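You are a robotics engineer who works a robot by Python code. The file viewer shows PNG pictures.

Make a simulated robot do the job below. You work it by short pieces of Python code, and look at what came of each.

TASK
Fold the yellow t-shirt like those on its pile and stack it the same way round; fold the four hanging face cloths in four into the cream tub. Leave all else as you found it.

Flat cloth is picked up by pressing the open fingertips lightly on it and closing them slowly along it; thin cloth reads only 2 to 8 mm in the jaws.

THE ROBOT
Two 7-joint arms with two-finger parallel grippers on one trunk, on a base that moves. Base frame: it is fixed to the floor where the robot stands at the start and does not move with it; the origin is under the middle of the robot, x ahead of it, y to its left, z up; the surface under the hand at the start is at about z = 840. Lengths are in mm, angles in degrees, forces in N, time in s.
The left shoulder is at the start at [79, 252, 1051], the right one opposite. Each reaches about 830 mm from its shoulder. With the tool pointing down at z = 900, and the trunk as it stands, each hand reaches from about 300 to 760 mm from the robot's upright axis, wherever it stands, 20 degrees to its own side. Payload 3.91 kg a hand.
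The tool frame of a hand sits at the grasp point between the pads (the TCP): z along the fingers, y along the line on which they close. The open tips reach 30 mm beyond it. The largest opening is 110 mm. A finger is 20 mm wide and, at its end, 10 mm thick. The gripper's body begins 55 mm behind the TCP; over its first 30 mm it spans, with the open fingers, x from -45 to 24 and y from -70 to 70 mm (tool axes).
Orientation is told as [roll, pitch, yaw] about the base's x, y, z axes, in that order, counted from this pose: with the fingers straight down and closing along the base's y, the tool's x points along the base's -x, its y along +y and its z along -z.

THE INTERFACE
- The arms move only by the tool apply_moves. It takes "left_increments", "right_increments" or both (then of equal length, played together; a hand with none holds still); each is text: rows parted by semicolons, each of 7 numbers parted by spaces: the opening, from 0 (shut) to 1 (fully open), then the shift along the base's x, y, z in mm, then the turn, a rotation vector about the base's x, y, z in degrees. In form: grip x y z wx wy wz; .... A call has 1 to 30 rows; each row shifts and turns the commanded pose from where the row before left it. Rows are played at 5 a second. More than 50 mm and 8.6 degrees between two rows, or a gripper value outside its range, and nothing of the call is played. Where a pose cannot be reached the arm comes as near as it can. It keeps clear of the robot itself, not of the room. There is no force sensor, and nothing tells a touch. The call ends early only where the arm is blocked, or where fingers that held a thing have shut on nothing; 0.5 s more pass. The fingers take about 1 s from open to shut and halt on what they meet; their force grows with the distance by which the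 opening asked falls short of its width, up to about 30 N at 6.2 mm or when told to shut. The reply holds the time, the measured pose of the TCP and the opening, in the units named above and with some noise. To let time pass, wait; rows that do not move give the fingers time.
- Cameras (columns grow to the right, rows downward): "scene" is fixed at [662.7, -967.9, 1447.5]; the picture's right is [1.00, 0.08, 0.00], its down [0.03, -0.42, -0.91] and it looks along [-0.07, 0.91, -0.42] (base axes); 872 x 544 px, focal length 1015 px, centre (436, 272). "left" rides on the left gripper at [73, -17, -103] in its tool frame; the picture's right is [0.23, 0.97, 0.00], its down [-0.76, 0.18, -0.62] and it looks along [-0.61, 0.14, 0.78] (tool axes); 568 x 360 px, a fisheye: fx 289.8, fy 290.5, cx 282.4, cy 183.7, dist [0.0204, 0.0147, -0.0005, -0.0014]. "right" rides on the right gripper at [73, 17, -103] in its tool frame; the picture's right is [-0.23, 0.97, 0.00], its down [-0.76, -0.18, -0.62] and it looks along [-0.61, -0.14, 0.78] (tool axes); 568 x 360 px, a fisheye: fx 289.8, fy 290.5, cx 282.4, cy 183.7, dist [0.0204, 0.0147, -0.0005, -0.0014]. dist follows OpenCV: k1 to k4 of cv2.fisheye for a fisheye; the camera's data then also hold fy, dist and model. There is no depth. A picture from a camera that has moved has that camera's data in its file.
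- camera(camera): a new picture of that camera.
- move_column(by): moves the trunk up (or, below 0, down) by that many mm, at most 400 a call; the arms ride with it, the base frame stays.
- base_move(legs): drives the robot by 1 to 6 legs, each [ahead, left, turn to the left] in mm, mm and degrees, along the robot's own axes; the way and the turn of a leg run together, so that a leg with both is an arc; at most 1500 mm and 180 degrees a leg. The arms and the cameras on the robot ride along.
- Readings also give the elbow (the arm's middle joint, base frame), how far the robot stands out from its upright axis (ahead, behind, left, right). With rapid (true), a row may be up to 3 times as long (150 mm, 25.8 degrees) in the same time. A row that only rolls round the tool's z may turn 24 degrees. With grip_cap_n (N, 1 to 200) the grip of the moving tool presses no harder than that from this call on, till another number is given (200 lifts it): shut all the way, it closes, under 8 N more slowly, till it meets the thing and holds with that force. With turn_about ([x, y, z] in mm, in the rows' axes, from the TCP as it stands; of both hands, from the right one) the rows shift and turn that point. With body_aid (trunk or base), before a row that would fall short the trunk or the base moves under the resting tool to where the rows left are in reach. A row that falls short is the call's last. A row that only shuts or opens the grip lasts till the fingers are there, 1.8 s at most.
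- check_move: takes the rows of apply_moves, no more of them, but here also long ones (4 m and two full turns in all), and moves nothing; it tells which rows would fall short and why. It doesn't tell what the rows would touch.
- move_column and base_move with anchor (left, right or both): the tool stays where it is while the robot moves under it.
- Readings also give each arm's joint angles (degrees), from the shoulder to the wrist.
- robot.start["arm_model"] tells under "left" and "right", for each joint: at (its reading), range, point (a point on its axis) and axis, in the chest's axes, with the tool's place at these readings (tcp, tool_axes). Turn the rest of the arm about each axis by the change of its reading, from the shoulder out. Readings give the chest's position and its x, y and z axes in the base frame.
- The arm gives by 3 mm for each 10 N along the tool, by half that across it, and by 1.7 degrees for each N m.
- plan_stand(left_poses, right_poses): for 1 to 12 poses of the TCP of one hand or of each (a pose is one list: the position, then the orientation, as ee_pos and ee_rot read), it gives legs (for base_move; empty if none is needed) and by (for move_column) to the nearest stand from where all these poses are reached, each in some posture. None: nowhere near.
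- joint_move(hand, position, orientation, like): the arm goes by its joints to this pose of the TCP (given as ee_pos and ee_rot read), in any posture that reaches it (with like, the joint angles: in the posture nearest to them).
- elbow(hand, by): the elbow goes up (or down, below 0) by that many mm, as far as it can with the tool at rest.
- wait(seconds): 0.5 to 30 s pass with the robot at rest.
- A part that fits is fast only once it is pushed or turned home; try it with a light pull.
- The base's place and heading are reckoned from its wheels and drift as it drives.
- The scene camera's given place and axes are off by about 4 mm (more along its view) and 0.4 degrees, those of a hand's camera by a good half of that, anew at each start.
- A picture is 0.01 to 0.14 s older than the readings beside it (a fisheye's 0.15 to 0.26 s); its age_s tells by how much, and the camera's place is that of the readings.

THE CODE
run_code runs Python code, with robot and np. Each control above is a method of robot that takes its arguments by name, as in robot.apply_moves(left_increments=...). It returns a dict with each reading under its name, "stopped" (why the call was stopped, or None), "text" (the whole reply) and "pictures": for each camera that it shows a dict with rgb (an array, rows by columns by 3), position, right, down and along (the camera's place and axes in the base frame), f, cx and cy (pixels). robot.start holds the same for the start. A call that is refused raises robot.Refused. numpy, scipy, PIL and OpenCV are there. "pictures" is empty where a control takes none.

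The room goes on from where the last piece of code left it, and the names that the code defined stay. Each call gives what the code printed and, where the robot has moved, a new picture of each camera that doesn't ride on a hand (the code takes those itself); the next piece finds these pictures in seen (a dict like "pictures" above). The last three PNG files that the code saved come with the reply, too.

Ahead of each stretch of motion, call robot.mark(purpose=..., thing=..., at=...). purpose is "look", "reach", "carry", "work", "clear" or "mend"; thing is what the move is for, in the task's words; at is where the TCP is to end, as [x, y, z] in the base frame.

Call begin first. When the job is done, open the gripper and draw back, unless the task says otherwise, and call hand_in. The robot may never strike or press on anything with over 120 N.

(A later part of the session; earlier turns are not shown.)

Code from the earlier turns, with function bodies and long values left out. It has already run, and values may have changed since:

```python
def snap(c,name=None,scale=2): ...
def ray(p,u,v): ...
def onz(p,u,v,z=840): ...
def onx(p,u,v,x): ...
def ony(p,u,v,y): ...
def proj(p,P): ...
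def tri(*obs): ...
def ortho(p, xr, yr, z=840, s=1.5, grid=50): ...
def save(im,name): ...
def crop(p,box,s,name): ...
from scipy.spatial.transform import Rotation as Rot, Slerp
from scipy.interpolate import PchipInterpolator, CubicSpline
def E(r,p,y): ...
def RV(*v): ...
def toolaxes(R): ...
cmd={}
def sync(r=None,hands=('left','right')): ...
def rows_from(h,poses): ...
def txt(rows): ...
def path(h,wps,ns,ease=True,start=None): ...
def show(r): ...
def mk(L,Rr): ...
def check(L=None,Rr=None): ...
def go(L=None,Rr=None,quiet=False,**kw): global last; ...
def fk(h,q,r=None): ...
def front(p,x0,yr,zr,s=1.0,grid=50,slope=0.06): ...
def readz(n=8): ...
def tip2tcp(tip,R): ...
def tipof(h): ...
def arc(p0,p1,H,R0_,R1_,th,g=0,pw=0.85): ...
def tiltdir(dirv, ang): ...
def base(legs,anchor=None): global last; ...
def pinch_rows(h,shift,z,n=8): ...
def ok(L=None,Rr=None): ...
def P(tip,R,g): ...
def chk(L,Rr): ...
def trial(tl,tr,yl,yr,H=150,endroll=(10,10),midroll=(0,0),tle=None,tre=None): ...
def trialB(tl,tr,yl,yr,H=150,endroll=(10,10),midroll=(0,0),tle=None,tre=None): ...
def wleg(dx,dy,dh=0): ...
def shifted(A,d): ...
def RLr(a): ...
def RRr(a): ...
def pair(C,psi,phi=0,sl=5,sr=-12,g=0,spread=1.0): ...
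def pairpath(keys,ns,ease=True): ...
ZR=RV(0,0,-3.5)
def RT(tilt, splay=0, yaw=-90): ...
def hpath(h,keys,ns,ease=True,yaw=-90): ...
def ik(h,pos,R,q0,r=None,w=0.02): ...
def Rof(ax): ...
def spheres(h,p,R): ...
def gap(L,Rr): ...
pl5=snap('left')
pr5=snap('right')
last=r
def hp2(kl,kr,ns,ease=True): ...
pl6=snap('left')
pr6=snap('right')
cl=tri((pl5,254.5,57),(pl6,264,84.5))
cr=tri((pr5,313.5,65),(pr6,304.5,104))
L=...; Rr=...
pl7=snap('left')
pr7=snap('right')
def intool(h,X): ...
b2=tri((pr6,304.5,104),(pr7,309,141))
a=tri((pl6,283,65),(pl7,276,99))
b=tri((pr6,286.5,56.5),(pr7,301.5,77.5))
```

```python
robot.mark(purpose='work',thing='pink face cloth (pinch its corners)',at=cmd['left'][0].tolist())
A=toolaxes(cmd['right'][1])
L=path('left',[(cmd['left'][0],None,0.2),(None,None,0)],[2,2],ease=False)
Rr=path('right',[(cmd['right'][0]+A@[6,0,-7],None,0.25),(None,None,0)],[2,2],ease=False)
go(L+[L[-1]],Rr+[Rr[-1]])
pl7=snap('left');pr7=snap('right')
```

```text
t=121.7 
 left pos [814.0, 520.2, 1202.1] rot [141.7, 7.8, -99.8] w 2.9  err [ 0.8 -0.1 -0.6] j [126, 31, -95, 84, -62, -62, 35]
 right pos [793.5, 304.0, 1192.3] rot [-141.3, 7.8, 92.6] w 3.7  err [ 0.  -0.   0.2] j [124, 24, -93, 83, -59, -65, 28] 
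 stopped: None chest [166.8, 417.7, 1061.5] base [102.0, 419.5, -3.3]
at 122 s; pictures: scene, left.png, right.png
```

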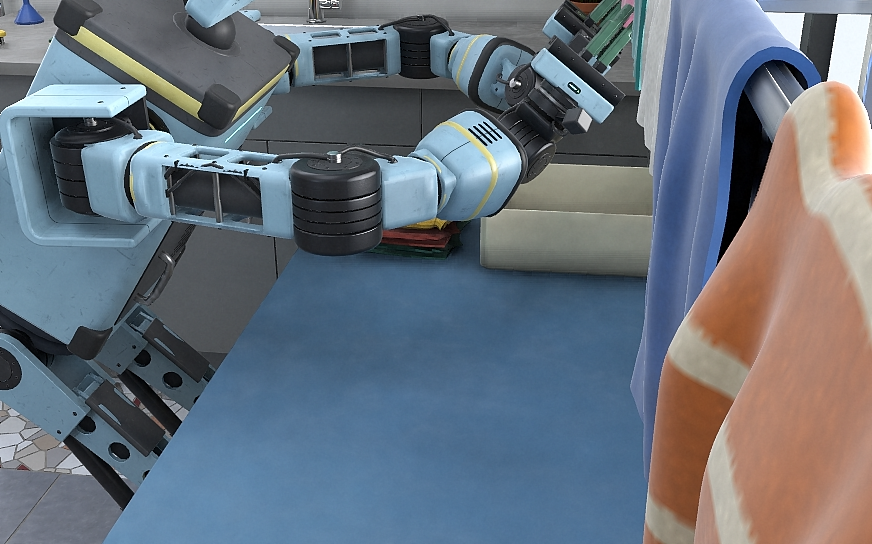

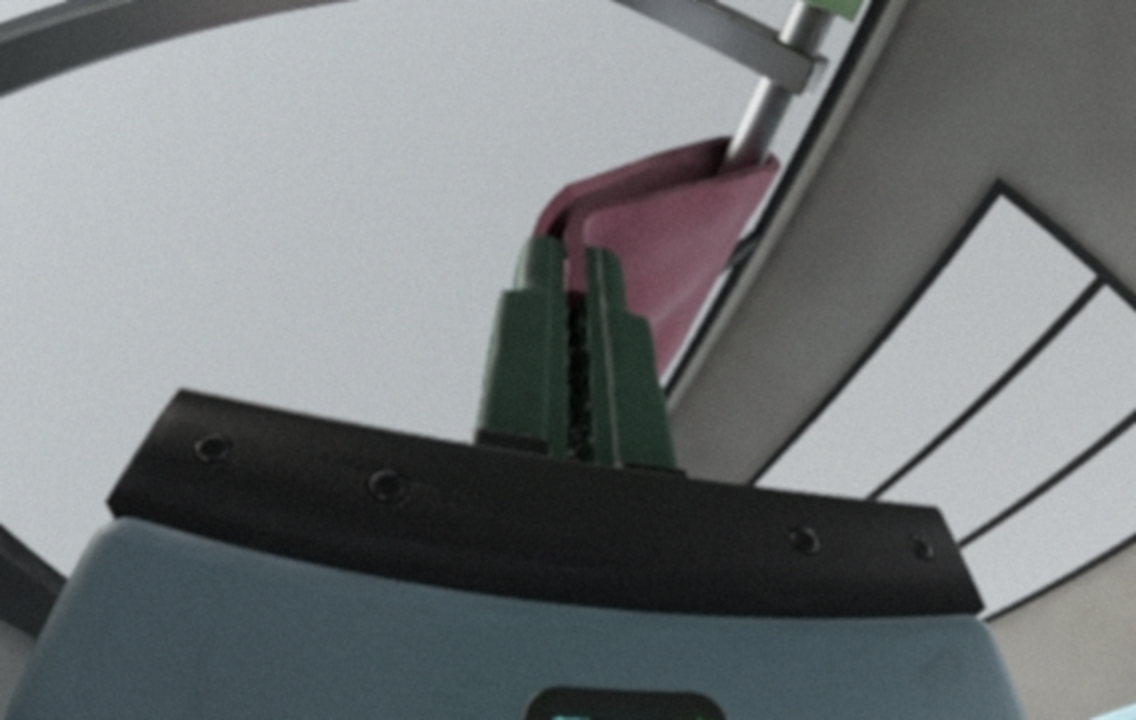

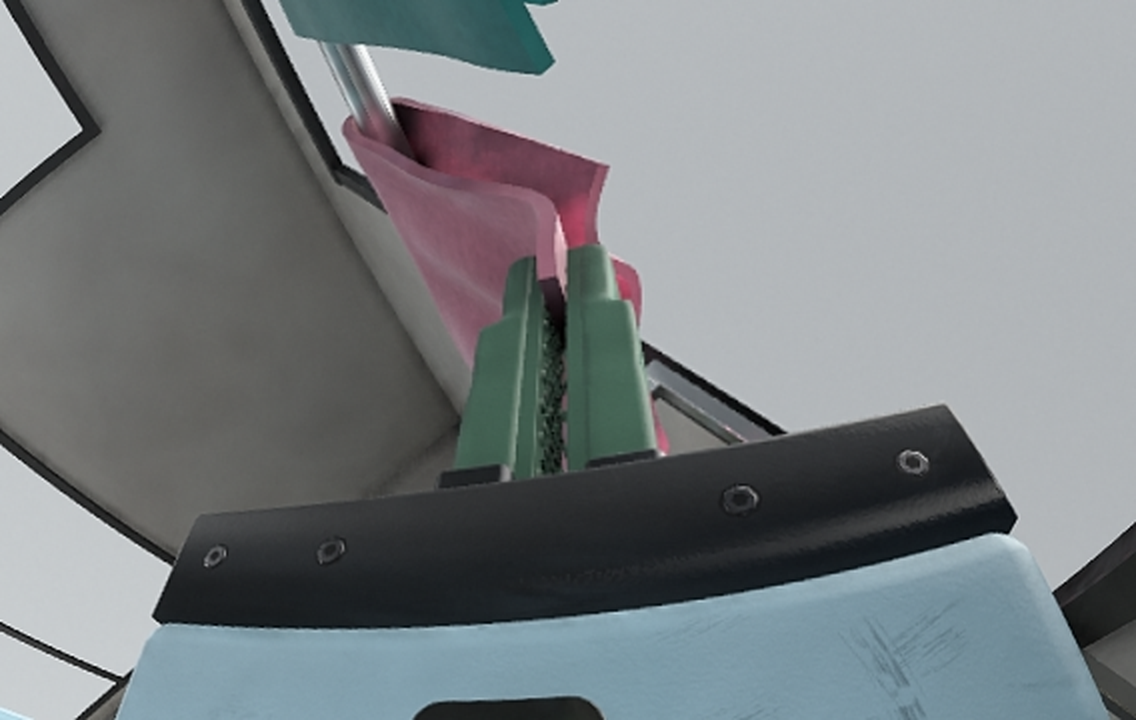

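```python
DZ=np.array([0,0,3.5])
def cpair(C,d,tilt,splay,g=0,psi=0):
    Rz=RV(0,0,psi); u=Rz.apply(ZR.apply([0,1,0]))
    return P(np.array(C)+d*u+DZ,Rz*RT(tilt,splay,-90),g/110),P(np.array(C)-d*u-DZ,Rz*RT(tilt,-splay,90),g/110)
def cpath(keys,ns,ease=True):
    """keys: x,y,z,d,tilt,splay,opening,psi ; first key = present pose (any misfit is blended out)"""
    K=np.array(keys,float); t=np.r_[0,np.cumsum(ns)].astype(float); N=int(t[-1]); v=np.ones(N)
    if ease and N>=5: v[0]=.5;v[1]=.85;v[-1]=.4;v[-2]=.75
    ts=np.clip(np.cumsum(v)/v.sum()*N,0,N); Q=PchipInterpolator(t,K)(ts)
    k=K[0]; s0=cpair(k[:3],*k[3:8]); res=[]
    for j,h in enumerate(('left','right')):
        dp=cmd[h][0]-s0[j][0]; dr=(cmd[h][1]*s0[j][1].inv()).as_rotvec(); A=[]
        for q,tt in zip(Q,ts):
            p,R,g_=cpair(q[:3],*q[3:8])[j]; f=max(0,1-tt/t[1])
            A.append((p+dp*f,Rot.from_rotvec(dr*f)*R,float(np.clip(g_,0,1))))
        res.append(A)
    return res
def here(tilt,splay,g=0,psi=0):
    tl=tipof('left'); tr=tipof('right')
    return [*((tl+tr)/2),np.linalg.norm((tl-tr)[:2])/2,tilt,splay,g,psi]
def maxstep(L,Rr):
    a=np.vstack([rows_from('left',L),rows_from('right',Rr)]); return np.linalg.norm(a[:,1:4],axis=1).max().round(1),np.linalg.norm(a[:,4:],axis=1).max().round(1)
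k0=here(142,10); print(np.round(k0))
keys=[k0,[770,411,1255,107,115,12,0,0],[700,412,1310,108,88,15,0,0],[630,412,1335,108,68,18,0,0],[585,412,1300,108,55,18,0,0]]
L,Rr=cpath(keys,[5,4,4,4]); print(maxstep(L,Rr),chk(L,Rr))
```

```text
[ 821.  411. 1221.  103.  142.   10.    0.    0.]
(np.float64(29.7), np.float64(7.8)) right hand would fall short: row 10, 11, 12, 13, 14, 15, 16, 17 (row 10: the arm would meet the robot's body; short by 17.0 mm and 5.0 degrees; the last pose is in reach with the trunk moved by -100.0 mm; with body_aid the robot looks for a place from which the rows are in reach)
at 122 s; pictures: scene
```

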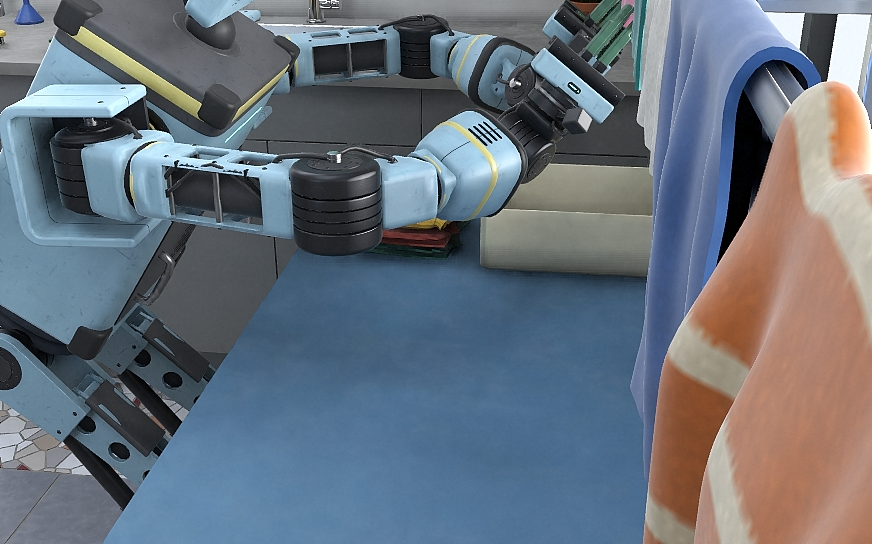

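```python
for keys in ([k0,[770,408,1255,107,115,15,0,0],[700,405,1305,108,88,22,0,0],[630,402,1330,108,66,25,0,0],[590,400,1300,108,52,22,0,0]],
             [k0,[765,408,1245,107,115,14,0,0],[700,404,1275,108,85,18,0,0],[640,400,1285,108,58,20,0,0],[595,398,1260,108,40,18,0,0]]):
    L,Rr=cpath(keys,[5,5,5,4]); print(maxstep(L,Rr),chk(L,Rr))
```

```text
(np.float64(22.2), np.float64(6.3)) every row is in reach
(np.float64(18.6), np.float64(6.7)) right hand would fall short: row 12, 13, 14, 15, 16, 17, 18, 19 (row 12: the arm would meet the robot's body; short by 8.0 mm and 3.0 degrees; another posture of the arm reaches the last pose; with body_aid the robot looks for a place from which the rows are in reach)
at 122 s; pictures: scene
```

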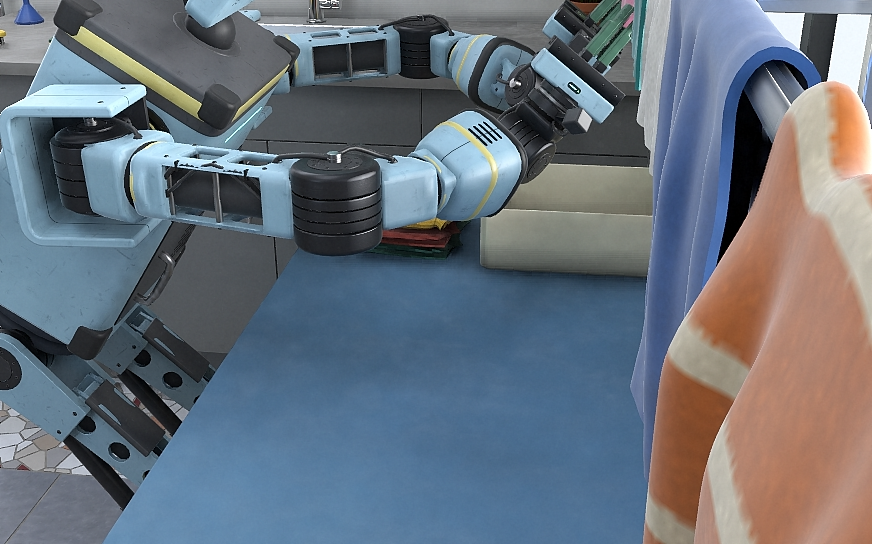

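```python
keys=[k0,[770,408,1255,107,115,15,0,0],[700,405,1305,108,88,22,0,0],[630,402,1330,108,66,25,0,0],[590,400,1300,108,52,22,0,0]]
L,Rr=cpath(keys,[5,5,5,4])
robot.mark(purpose='carry',thing='pink face cloth off the rail to the table',at=L[-1][0].tolist())
go(L,Rr)
pl7=snap('left');pr7=snap('right')
```

```text
t=126.0 
 left pos [576.4, 519.8, 1319.5] rot [53.9, -13.3, -111.3] w 2.9  err [ 1.  -0.6 -1.1] j [156, 35, -57, 100, 89, -94, -29]
 right pos [561.4, 283.0, 1313.2] rot [-54.0, -13.5, 104.2] w 3.7  err [ 0.6  0.7 -0.4] j [156, 34, -58, 102, 88, -94, -27] 
 stopped: None chest [167.4, 417.9, 1060.2] base [102.0, 419.5, -3.3]
at 126 s; pictures: scene, left.png, right.png
```

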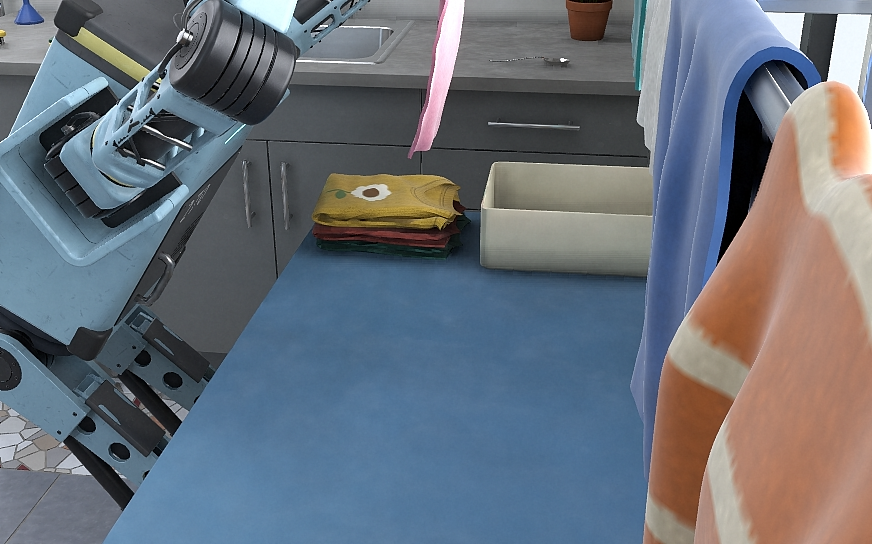

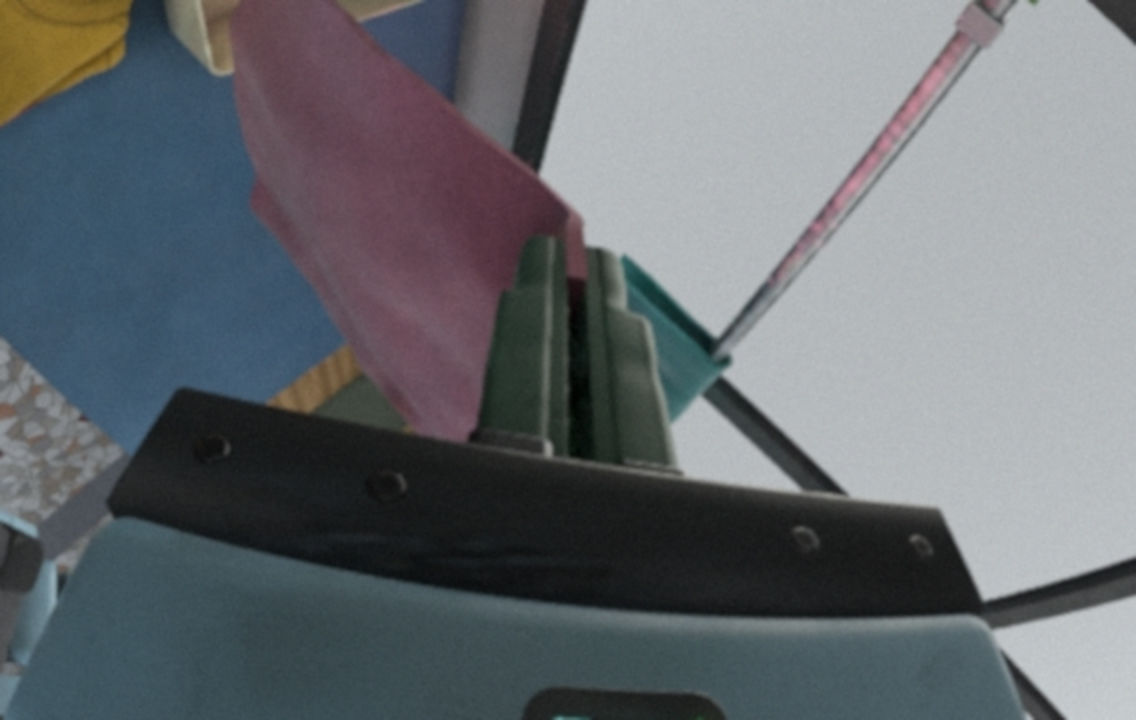

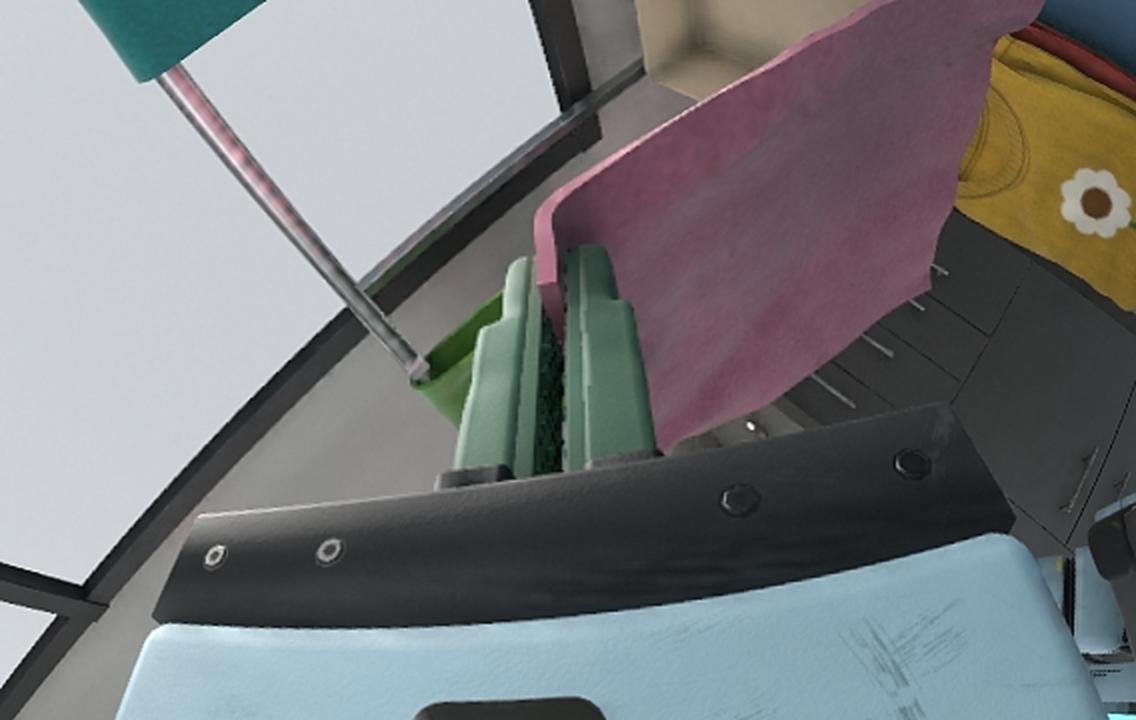

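```python
r=base([wleg(18,-270,0)])
ps7=robot.camera(camera='scene')['pictures']['scene']; pl7=snap('left');pr7=snap('right')
print(tipof('left'),tipof('right'))
crop(ps7,(380,0,540,260),4,'c.png')
```

```text
t=131.9 
 left pos [594.1, 253.9, 1319.9] rot [54.0, -13.2, -111.7] w 2.9  err [  18.7 -266.5   -0.7] j [156, 35, -57, 100, 89, -94, -29]
 right pos [577.2, 16.6, 1313.3] rot [-54.0, -13.5, 103.8] w 3.7  err [  16.4 -265.7   -0.3] j [156, 34, -58, 102, 88, -94, -27] 
 stopped: None chest [184.3, 155.0, 1060.1] base [123.0, 160.9, -3.9]
[ 615.2  241.2 1302.7] [ 599.8   26.4 1296.2]
at 132 s; pictures: scene, left.png, right.png, c.png
```

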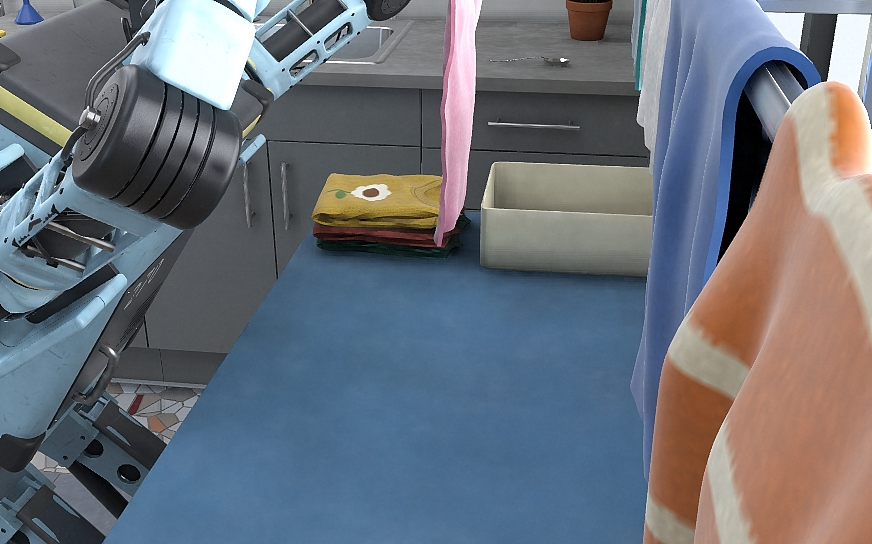

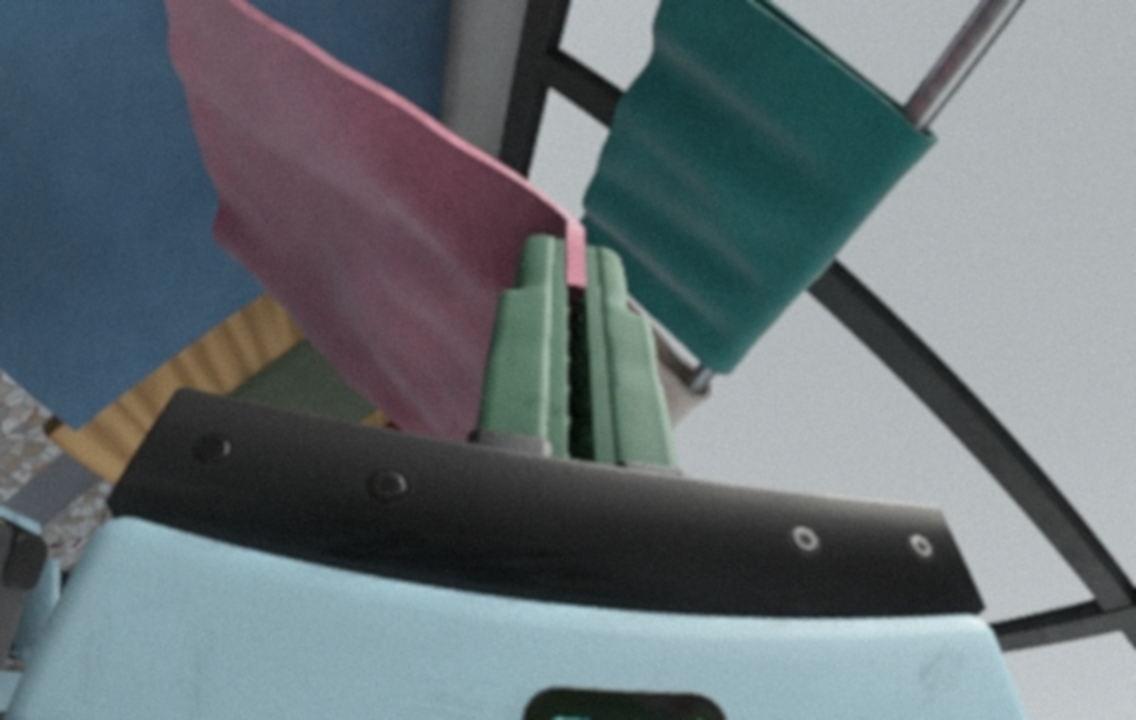

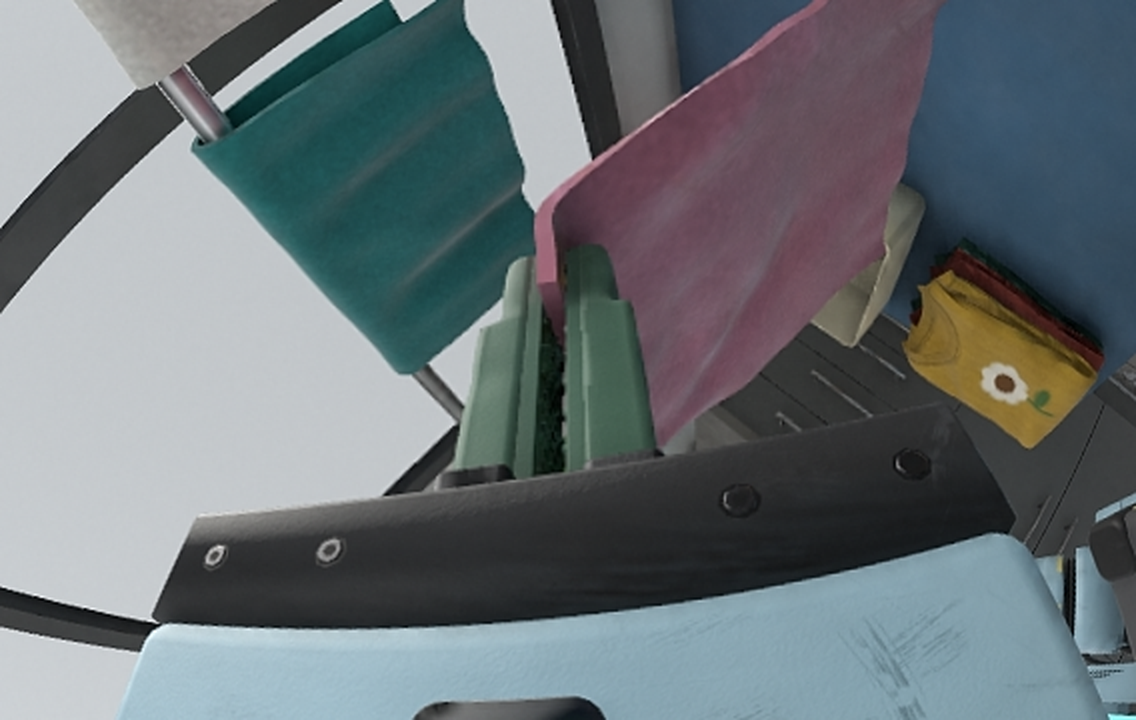

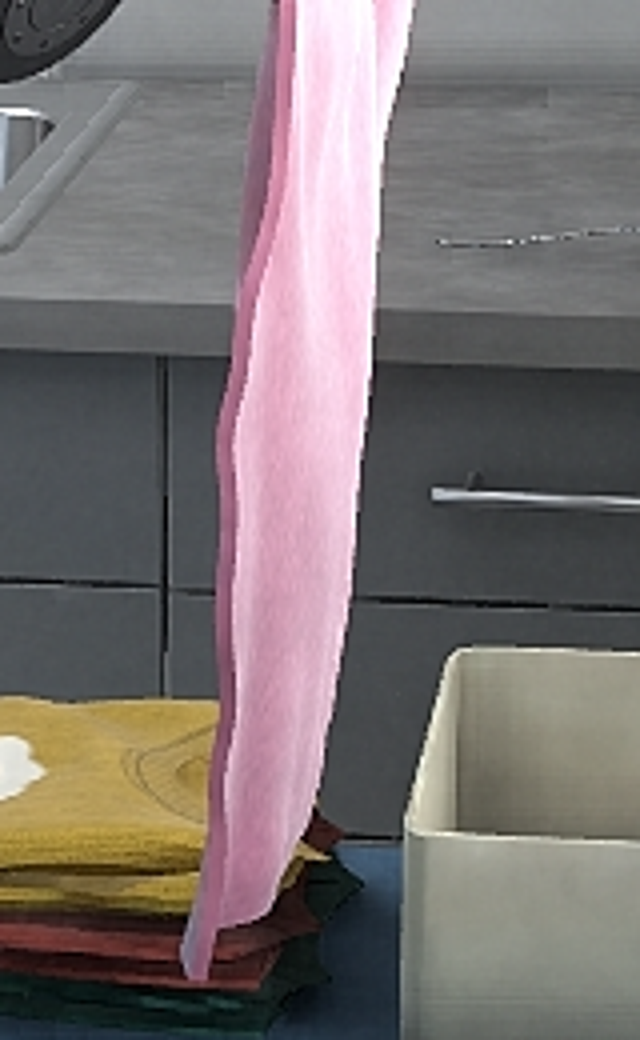

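```python
print('bottom right',tri((ps7,430,244),(pl7,107,118)), ony(ps7,430,244,12))
print('teal corners: R',tri((pl7,292,107),(pr7,229,2)), 'back R', onx(pr7,195,0,825))
k0=here(52,22); print(np.round(k0))
```

```text
bottom right (array([ 577.6,   29.4, 1020.1]), [2.5, 2.5]) [ 581.5   12.  1027.7]
teal corners: R (array([ 803.3,   26.7, 1192.8]), [0.4, 0.4]) back R [ 825.    10.1 1220.2]
[ 607.  134. 1299.  108.   52.   22.    0.    0.]
at 132 s; pictures: none, as the robot has not moved
```

```python
keys=[k0,[575,136,1150,108,38,24,0,0],[610,134,1105,108,30,21,0,0],[680,130,1048,108,26,15,0,0],[755,125,980,108,24,10,0,0]]
L,Rr=cpath(keys,[6,2,3,4])
print(maxstep(L,Rr)); ok(L,Rr)
robot.mark(purpose='work',thing='pink face cloth (lay half of it down)',at=L[-1][0].tolist())
go(L,Rr)
ps7=robot.camera(camera='scene')['pictures']['scene']; pl7=snap('left');pr7=snap('right')
print(last['left_elbow'],last['right_elbow'])
```

```text
(np.float64(34.5), np.float64(4.8))
left hand would fall short: row 2, 3, 4, 5, 6 (row 2: the arm would meet the robot's body; short by 8.0 mm and 0.0 degrees; another posture of the arm reaches the last pose; with body_aid the robot looks for a place from which the rows are in reach)
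right hand would fall short: row 1, 2, 3, 4, 5, 6 (row 1: the arm would meet the robot's body; short by 6.0 mm and 0.0 degrees; another posture of the arm reaches the last pose; with body_aid the robot looks for a place from which the rows are in reach)
Traceback (most recent call last):
  File "code66", line 4, in <module>
    print(maxstep(L,Rr)); ok(L,Rr)
                          ~~^^^^^^
  File "code24", line 6, in ok
    if 'every row is in reach' not in r['text']: print(r['text']); raise RuntimeError('not in reach')
                                                                   ^^^^^^^^^^^^^^^^^^^^^^^^^^^^^^^^^^
RuntimeError: not in reach
at 133 s; pictures: scene
```

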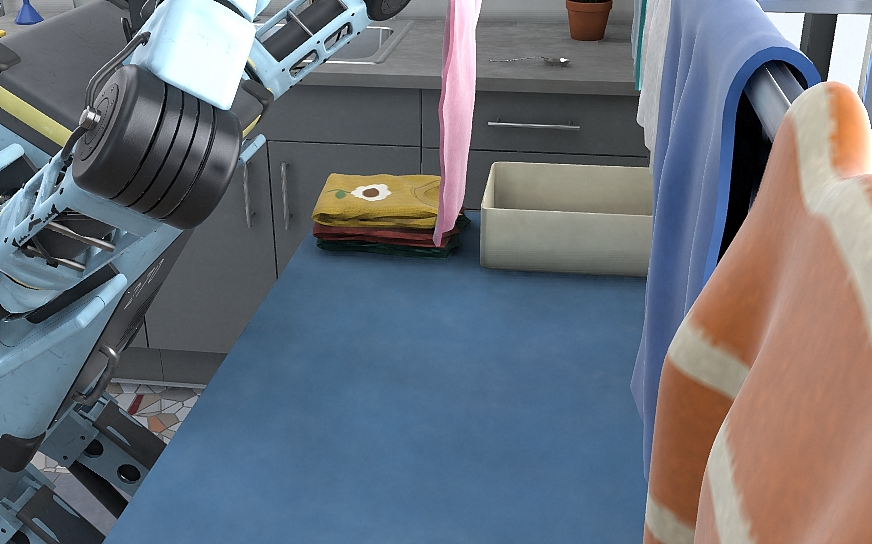

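```python
cands=[([k0,[603,135,1235,108,36,26,0,0],[590,135,1150,108,22,24,0,0],[615,134,1105,108,20,20,0,0],[680,130,1048,108,22,15,0,0],[755,125,980,108,24,10,0,0]],[4,4,2,3,4]),
([k0,[610,135,1245,108,30,25,0,0],[598,135,1150,108,14,22,0,0],[620,134,1105,108,14,18,0,0],[685,130,1048,108,20,14,0,0],[757,125,980,108,24,10,0,0]],[4,4,2,3,4])]
for keys,ns in cands:
    L,Rr=cpath(keys,ns); t=chk(L,Rr); print(maxstep(L,Rr),t)
    if 'every row' in t: break
```

```text
(np.float64(32.4), np.float64(4.6)) every row is in reach
at 133 s; pictures: scene
```

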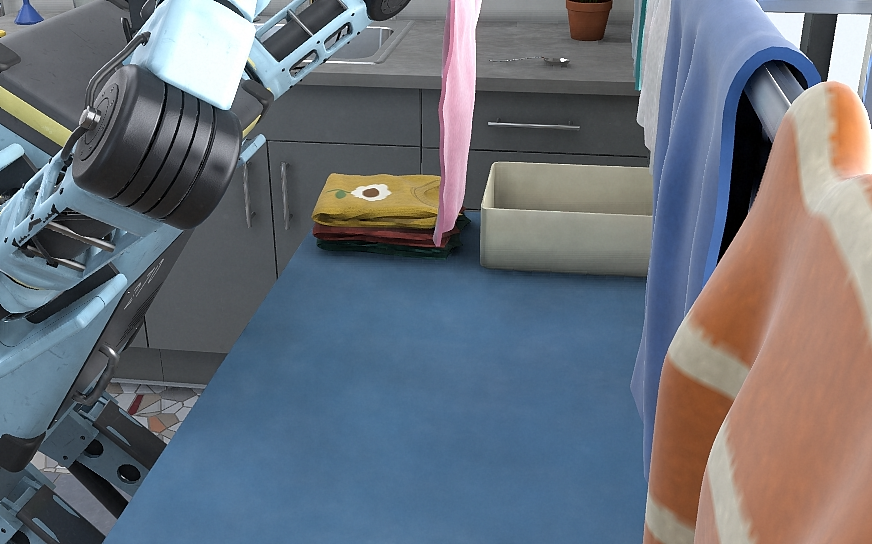

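```python
robot.mark(purpose='work',thing='pink face cloth (lay half of it down)',at=L[-1][0].tolist())
go(L,Rr)
ps7=robot.camera(camera='scene')['pictures']['scene']; pl7=snap('left');pr7=snap('right')
print(last['left_elbow'],last['right_elbow'])
```

```text
t=137.3 
 left pos [750.6, 239.0, 1010.5] rot [24.3, -9.4, -97.9] w 2.9  err [0.7 0.3 0. ] j [130, 31, -76, 90, 80, -86, -33]
 right pos [736.3, 12.8, 1003.6] rot [-24.1, -9.1, 90.5] w 3.7  err [0.2 0.1 0.1] j [128, 28, -76, 89, 79, -86, -32] 
 stopped: None chest [184.6, 155.1, 1059.6] base [123.0, 160.8, -3.9]
[525.1, 529.8, 1089.0] [480.0, -250.1, 1085.0]
at 138 s; pictures: scene, left.png, right.png
```

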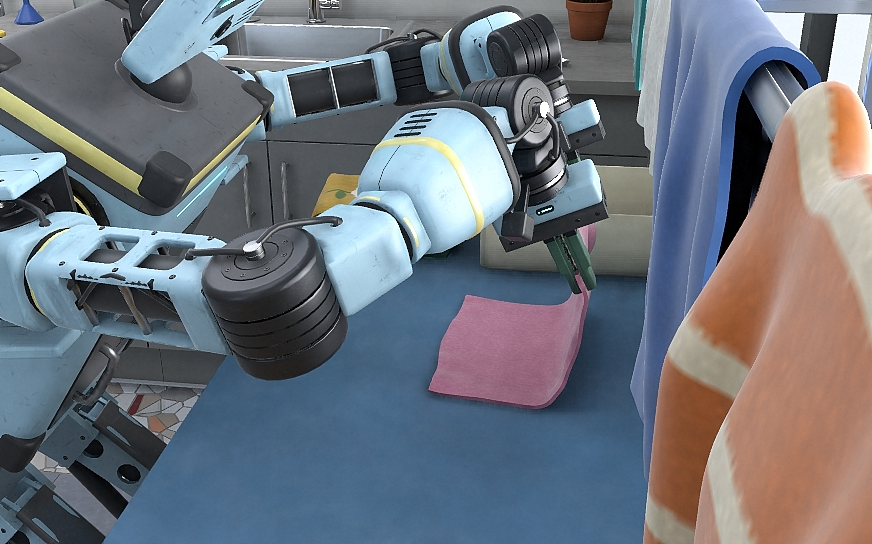

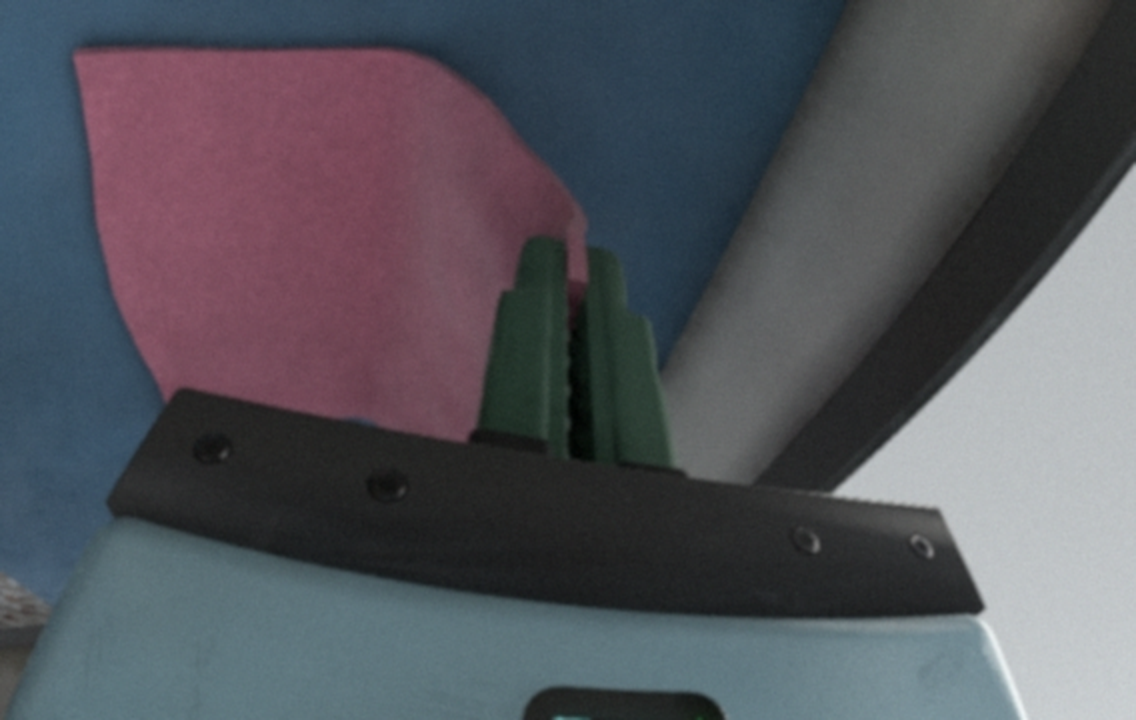

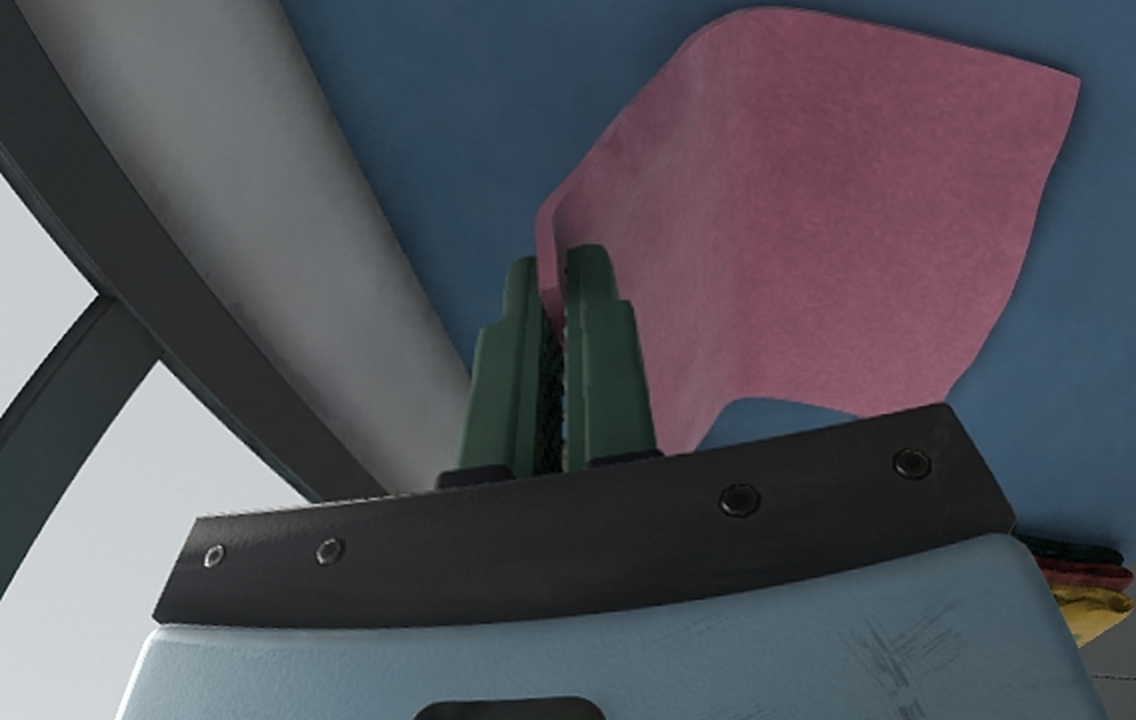

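```python
cl=onz(pl7,37,25,850); cr=onz(pr7,540,39,843); print(cl,cr,np.linalg.norm(cl-cr),onz(ps7,467,294,845),onz(ps7,429,390,845))
ex=ZR.apply([1,0,0]); ey=ZR.apply([0,1,0])
def foldback(cl,cr,bl=23,br=23,zt=856):
    u=(cl-cr)*[1,1,0]; u/=np.linalg.norm(u); n=np.array([u[1],-u[0],0])
    psi=np.degrees(np.arctan2(-u[0],u[1]))+3.5
    a=cl+n*bl-u*12; b=cr+n*br+u*14
    k0=here(24,10); c=(a+b)/2; d=k0[3]
    psi2=np.degrees(np.arctan2(-(a-b)[0],(a-b)[1]))+3.5
    s=np.array(k0[:2]); e=c[:2]
    def pt(f,z,t,p): return [*(s+(e-s)*f),z,d,t,10,0,p]
    print('end',c,'psi',round(psi2,1),'spacing',np.linalg.norm((a-b)[:2])/2,d)
    return [k0,pt(.33,955,30,psi2*.4),pt(.72,910,38,psi2*.8),pt(1,zt,44,psi2)]
keys=foldback(cl,cr)
L,Rr=cpath(keys,[4,4,4]); ok(L,Rr)
robot.mark(purpose='work',thing='pink face cloth (fold in half)',at=L[-1][0].tolist())
go(L,Rr)
ps7=robot.camera(camera='scene')['pictures']['scene']; pl7=snap('left');pr7=snap('right')
print(last['left_elbow'],last['right_elbow'])
```

```text
[609.8 265.  850. ] [581.7  14.8 843. ] 251.86648994620074 [610.3 270.2 845. ] [579.4  18.3 845. ]
end [618.7 138.3 846.5] psi -2.9 spacing 112.88459869839086 107.99999999999999
t=140.5 
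 left pos [610.6, 253.7, 881.4] rot [44.6, -7.4, -103.3] w 2.9  err [-0.4  0.6  0.6] j [113, 47, -87, 138, 39, -80, -3]
 right pos [586.0, 28.4, 874.1] rot [-44.3, -7.1, 90.8] w 3.7  err [0.3 0.3 0.3] j [115, 38, -91, 137, 37, -88, 7] 
 stopped: None chest [184.2, 155.2, 1060.6] base [123.0, 160.8, -3.9]
[478.0, 610.0, 1007.2] [448.1, -299.0, 1011.0]
at 141 s; pictures: scene, left.png, right.png
```

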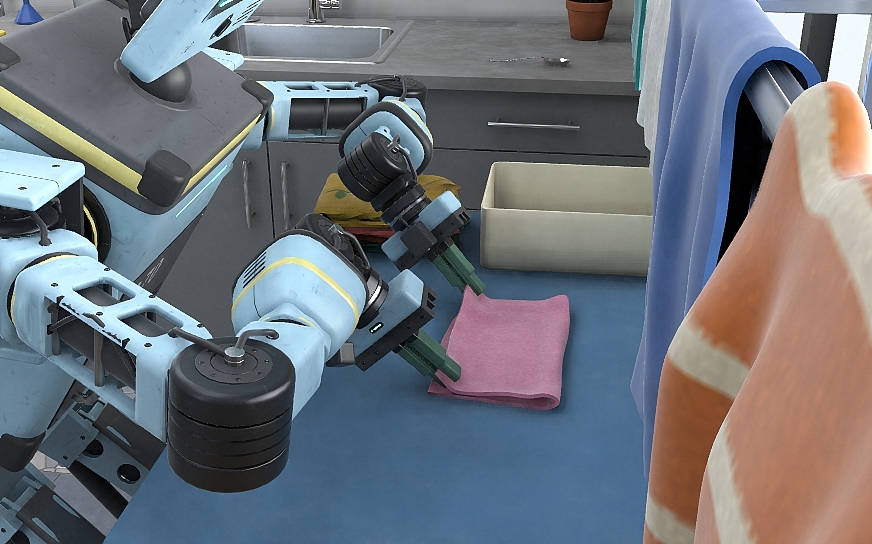

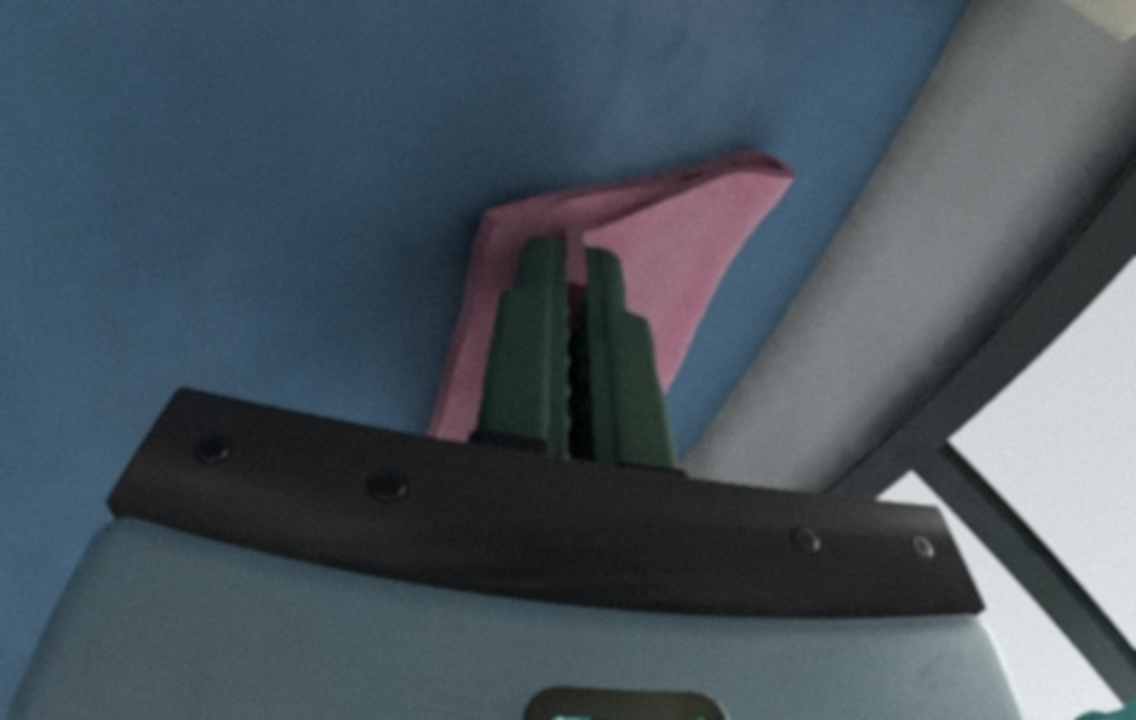

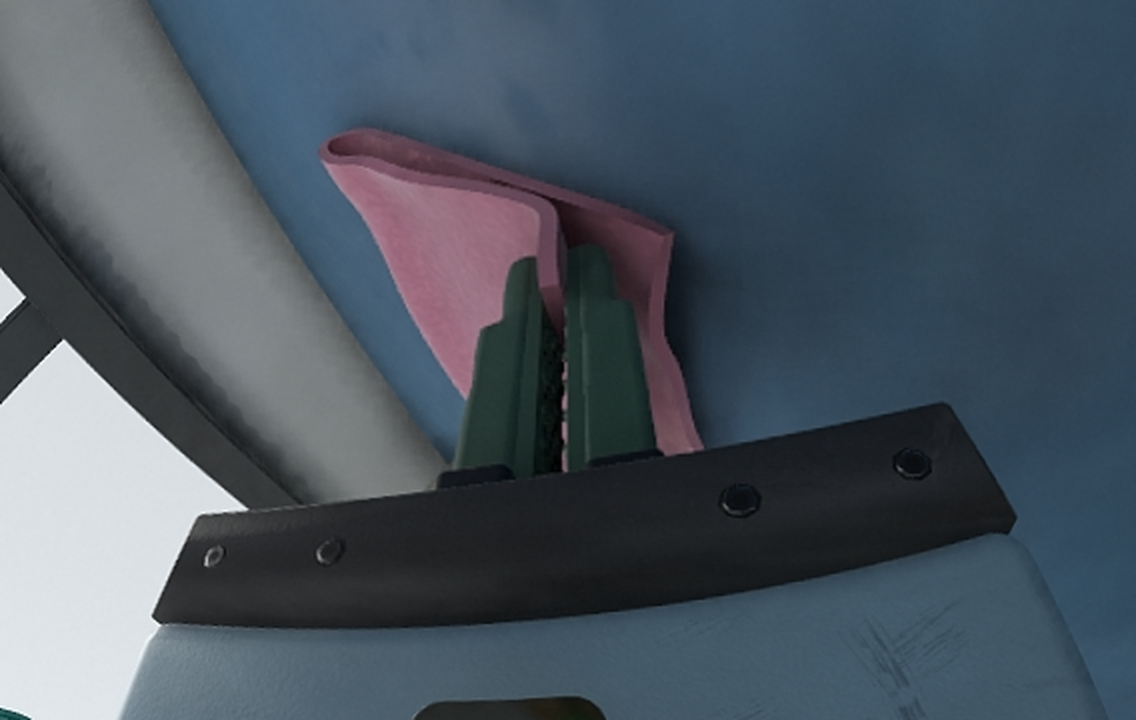

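```python
k0=here(44,10,0,-2.9)
def K(k,dx=0,dy=0,dz=0,**kw):
    k=list(k); k[0]+=dx;k[1]+=dy;k[2]+=dz
    for n,i in dict(d=3,tilt=4,splay=5,g=6,psi=7).items():
        if n in kw: k[i]=kw[n]
    return k
keys=[k0,K(k0,-1,0,4,g=15),K(k0,-34,3,14,g=18,tilt=36)]
L,Rr=cpath(keys,[2,3],ease=False); ok(L,Rr)
robot.mark(purpose='clear',thing='pink face cloth (let go of the first fold)',at=L[-1][0].tolist())
go(L,Rr)
ps7=robot.camera(camera='scene')['pictures']['scene']; pl7=snap('left');pr7=snap('right')
save(ortho(ps7,(520,820),(-40,320),z=848,s=2.5),'o.png')
```

```text
t=142.2 
 left pos [580.6, 256.1, 897.7] rot [36.4, -8.3, -102.3] w 16.9  err [0.5 0.3 0.3] j [116, 46, -83, 140, 53, -84, -3]
 right pos [554.9, 31.0, 890.9] rot [-36.7, -8.0, 89.6] w 18.0  err [0.  0.3 0.5] j [117, 38, -86, 140, 50, -91, 9] 
 stopped: None chest [184.4, 155.2, 1060.6] base [123.0, 160.8, -3.9]
at 142 s; pictures: scene, left.png, right.png, o.png
```

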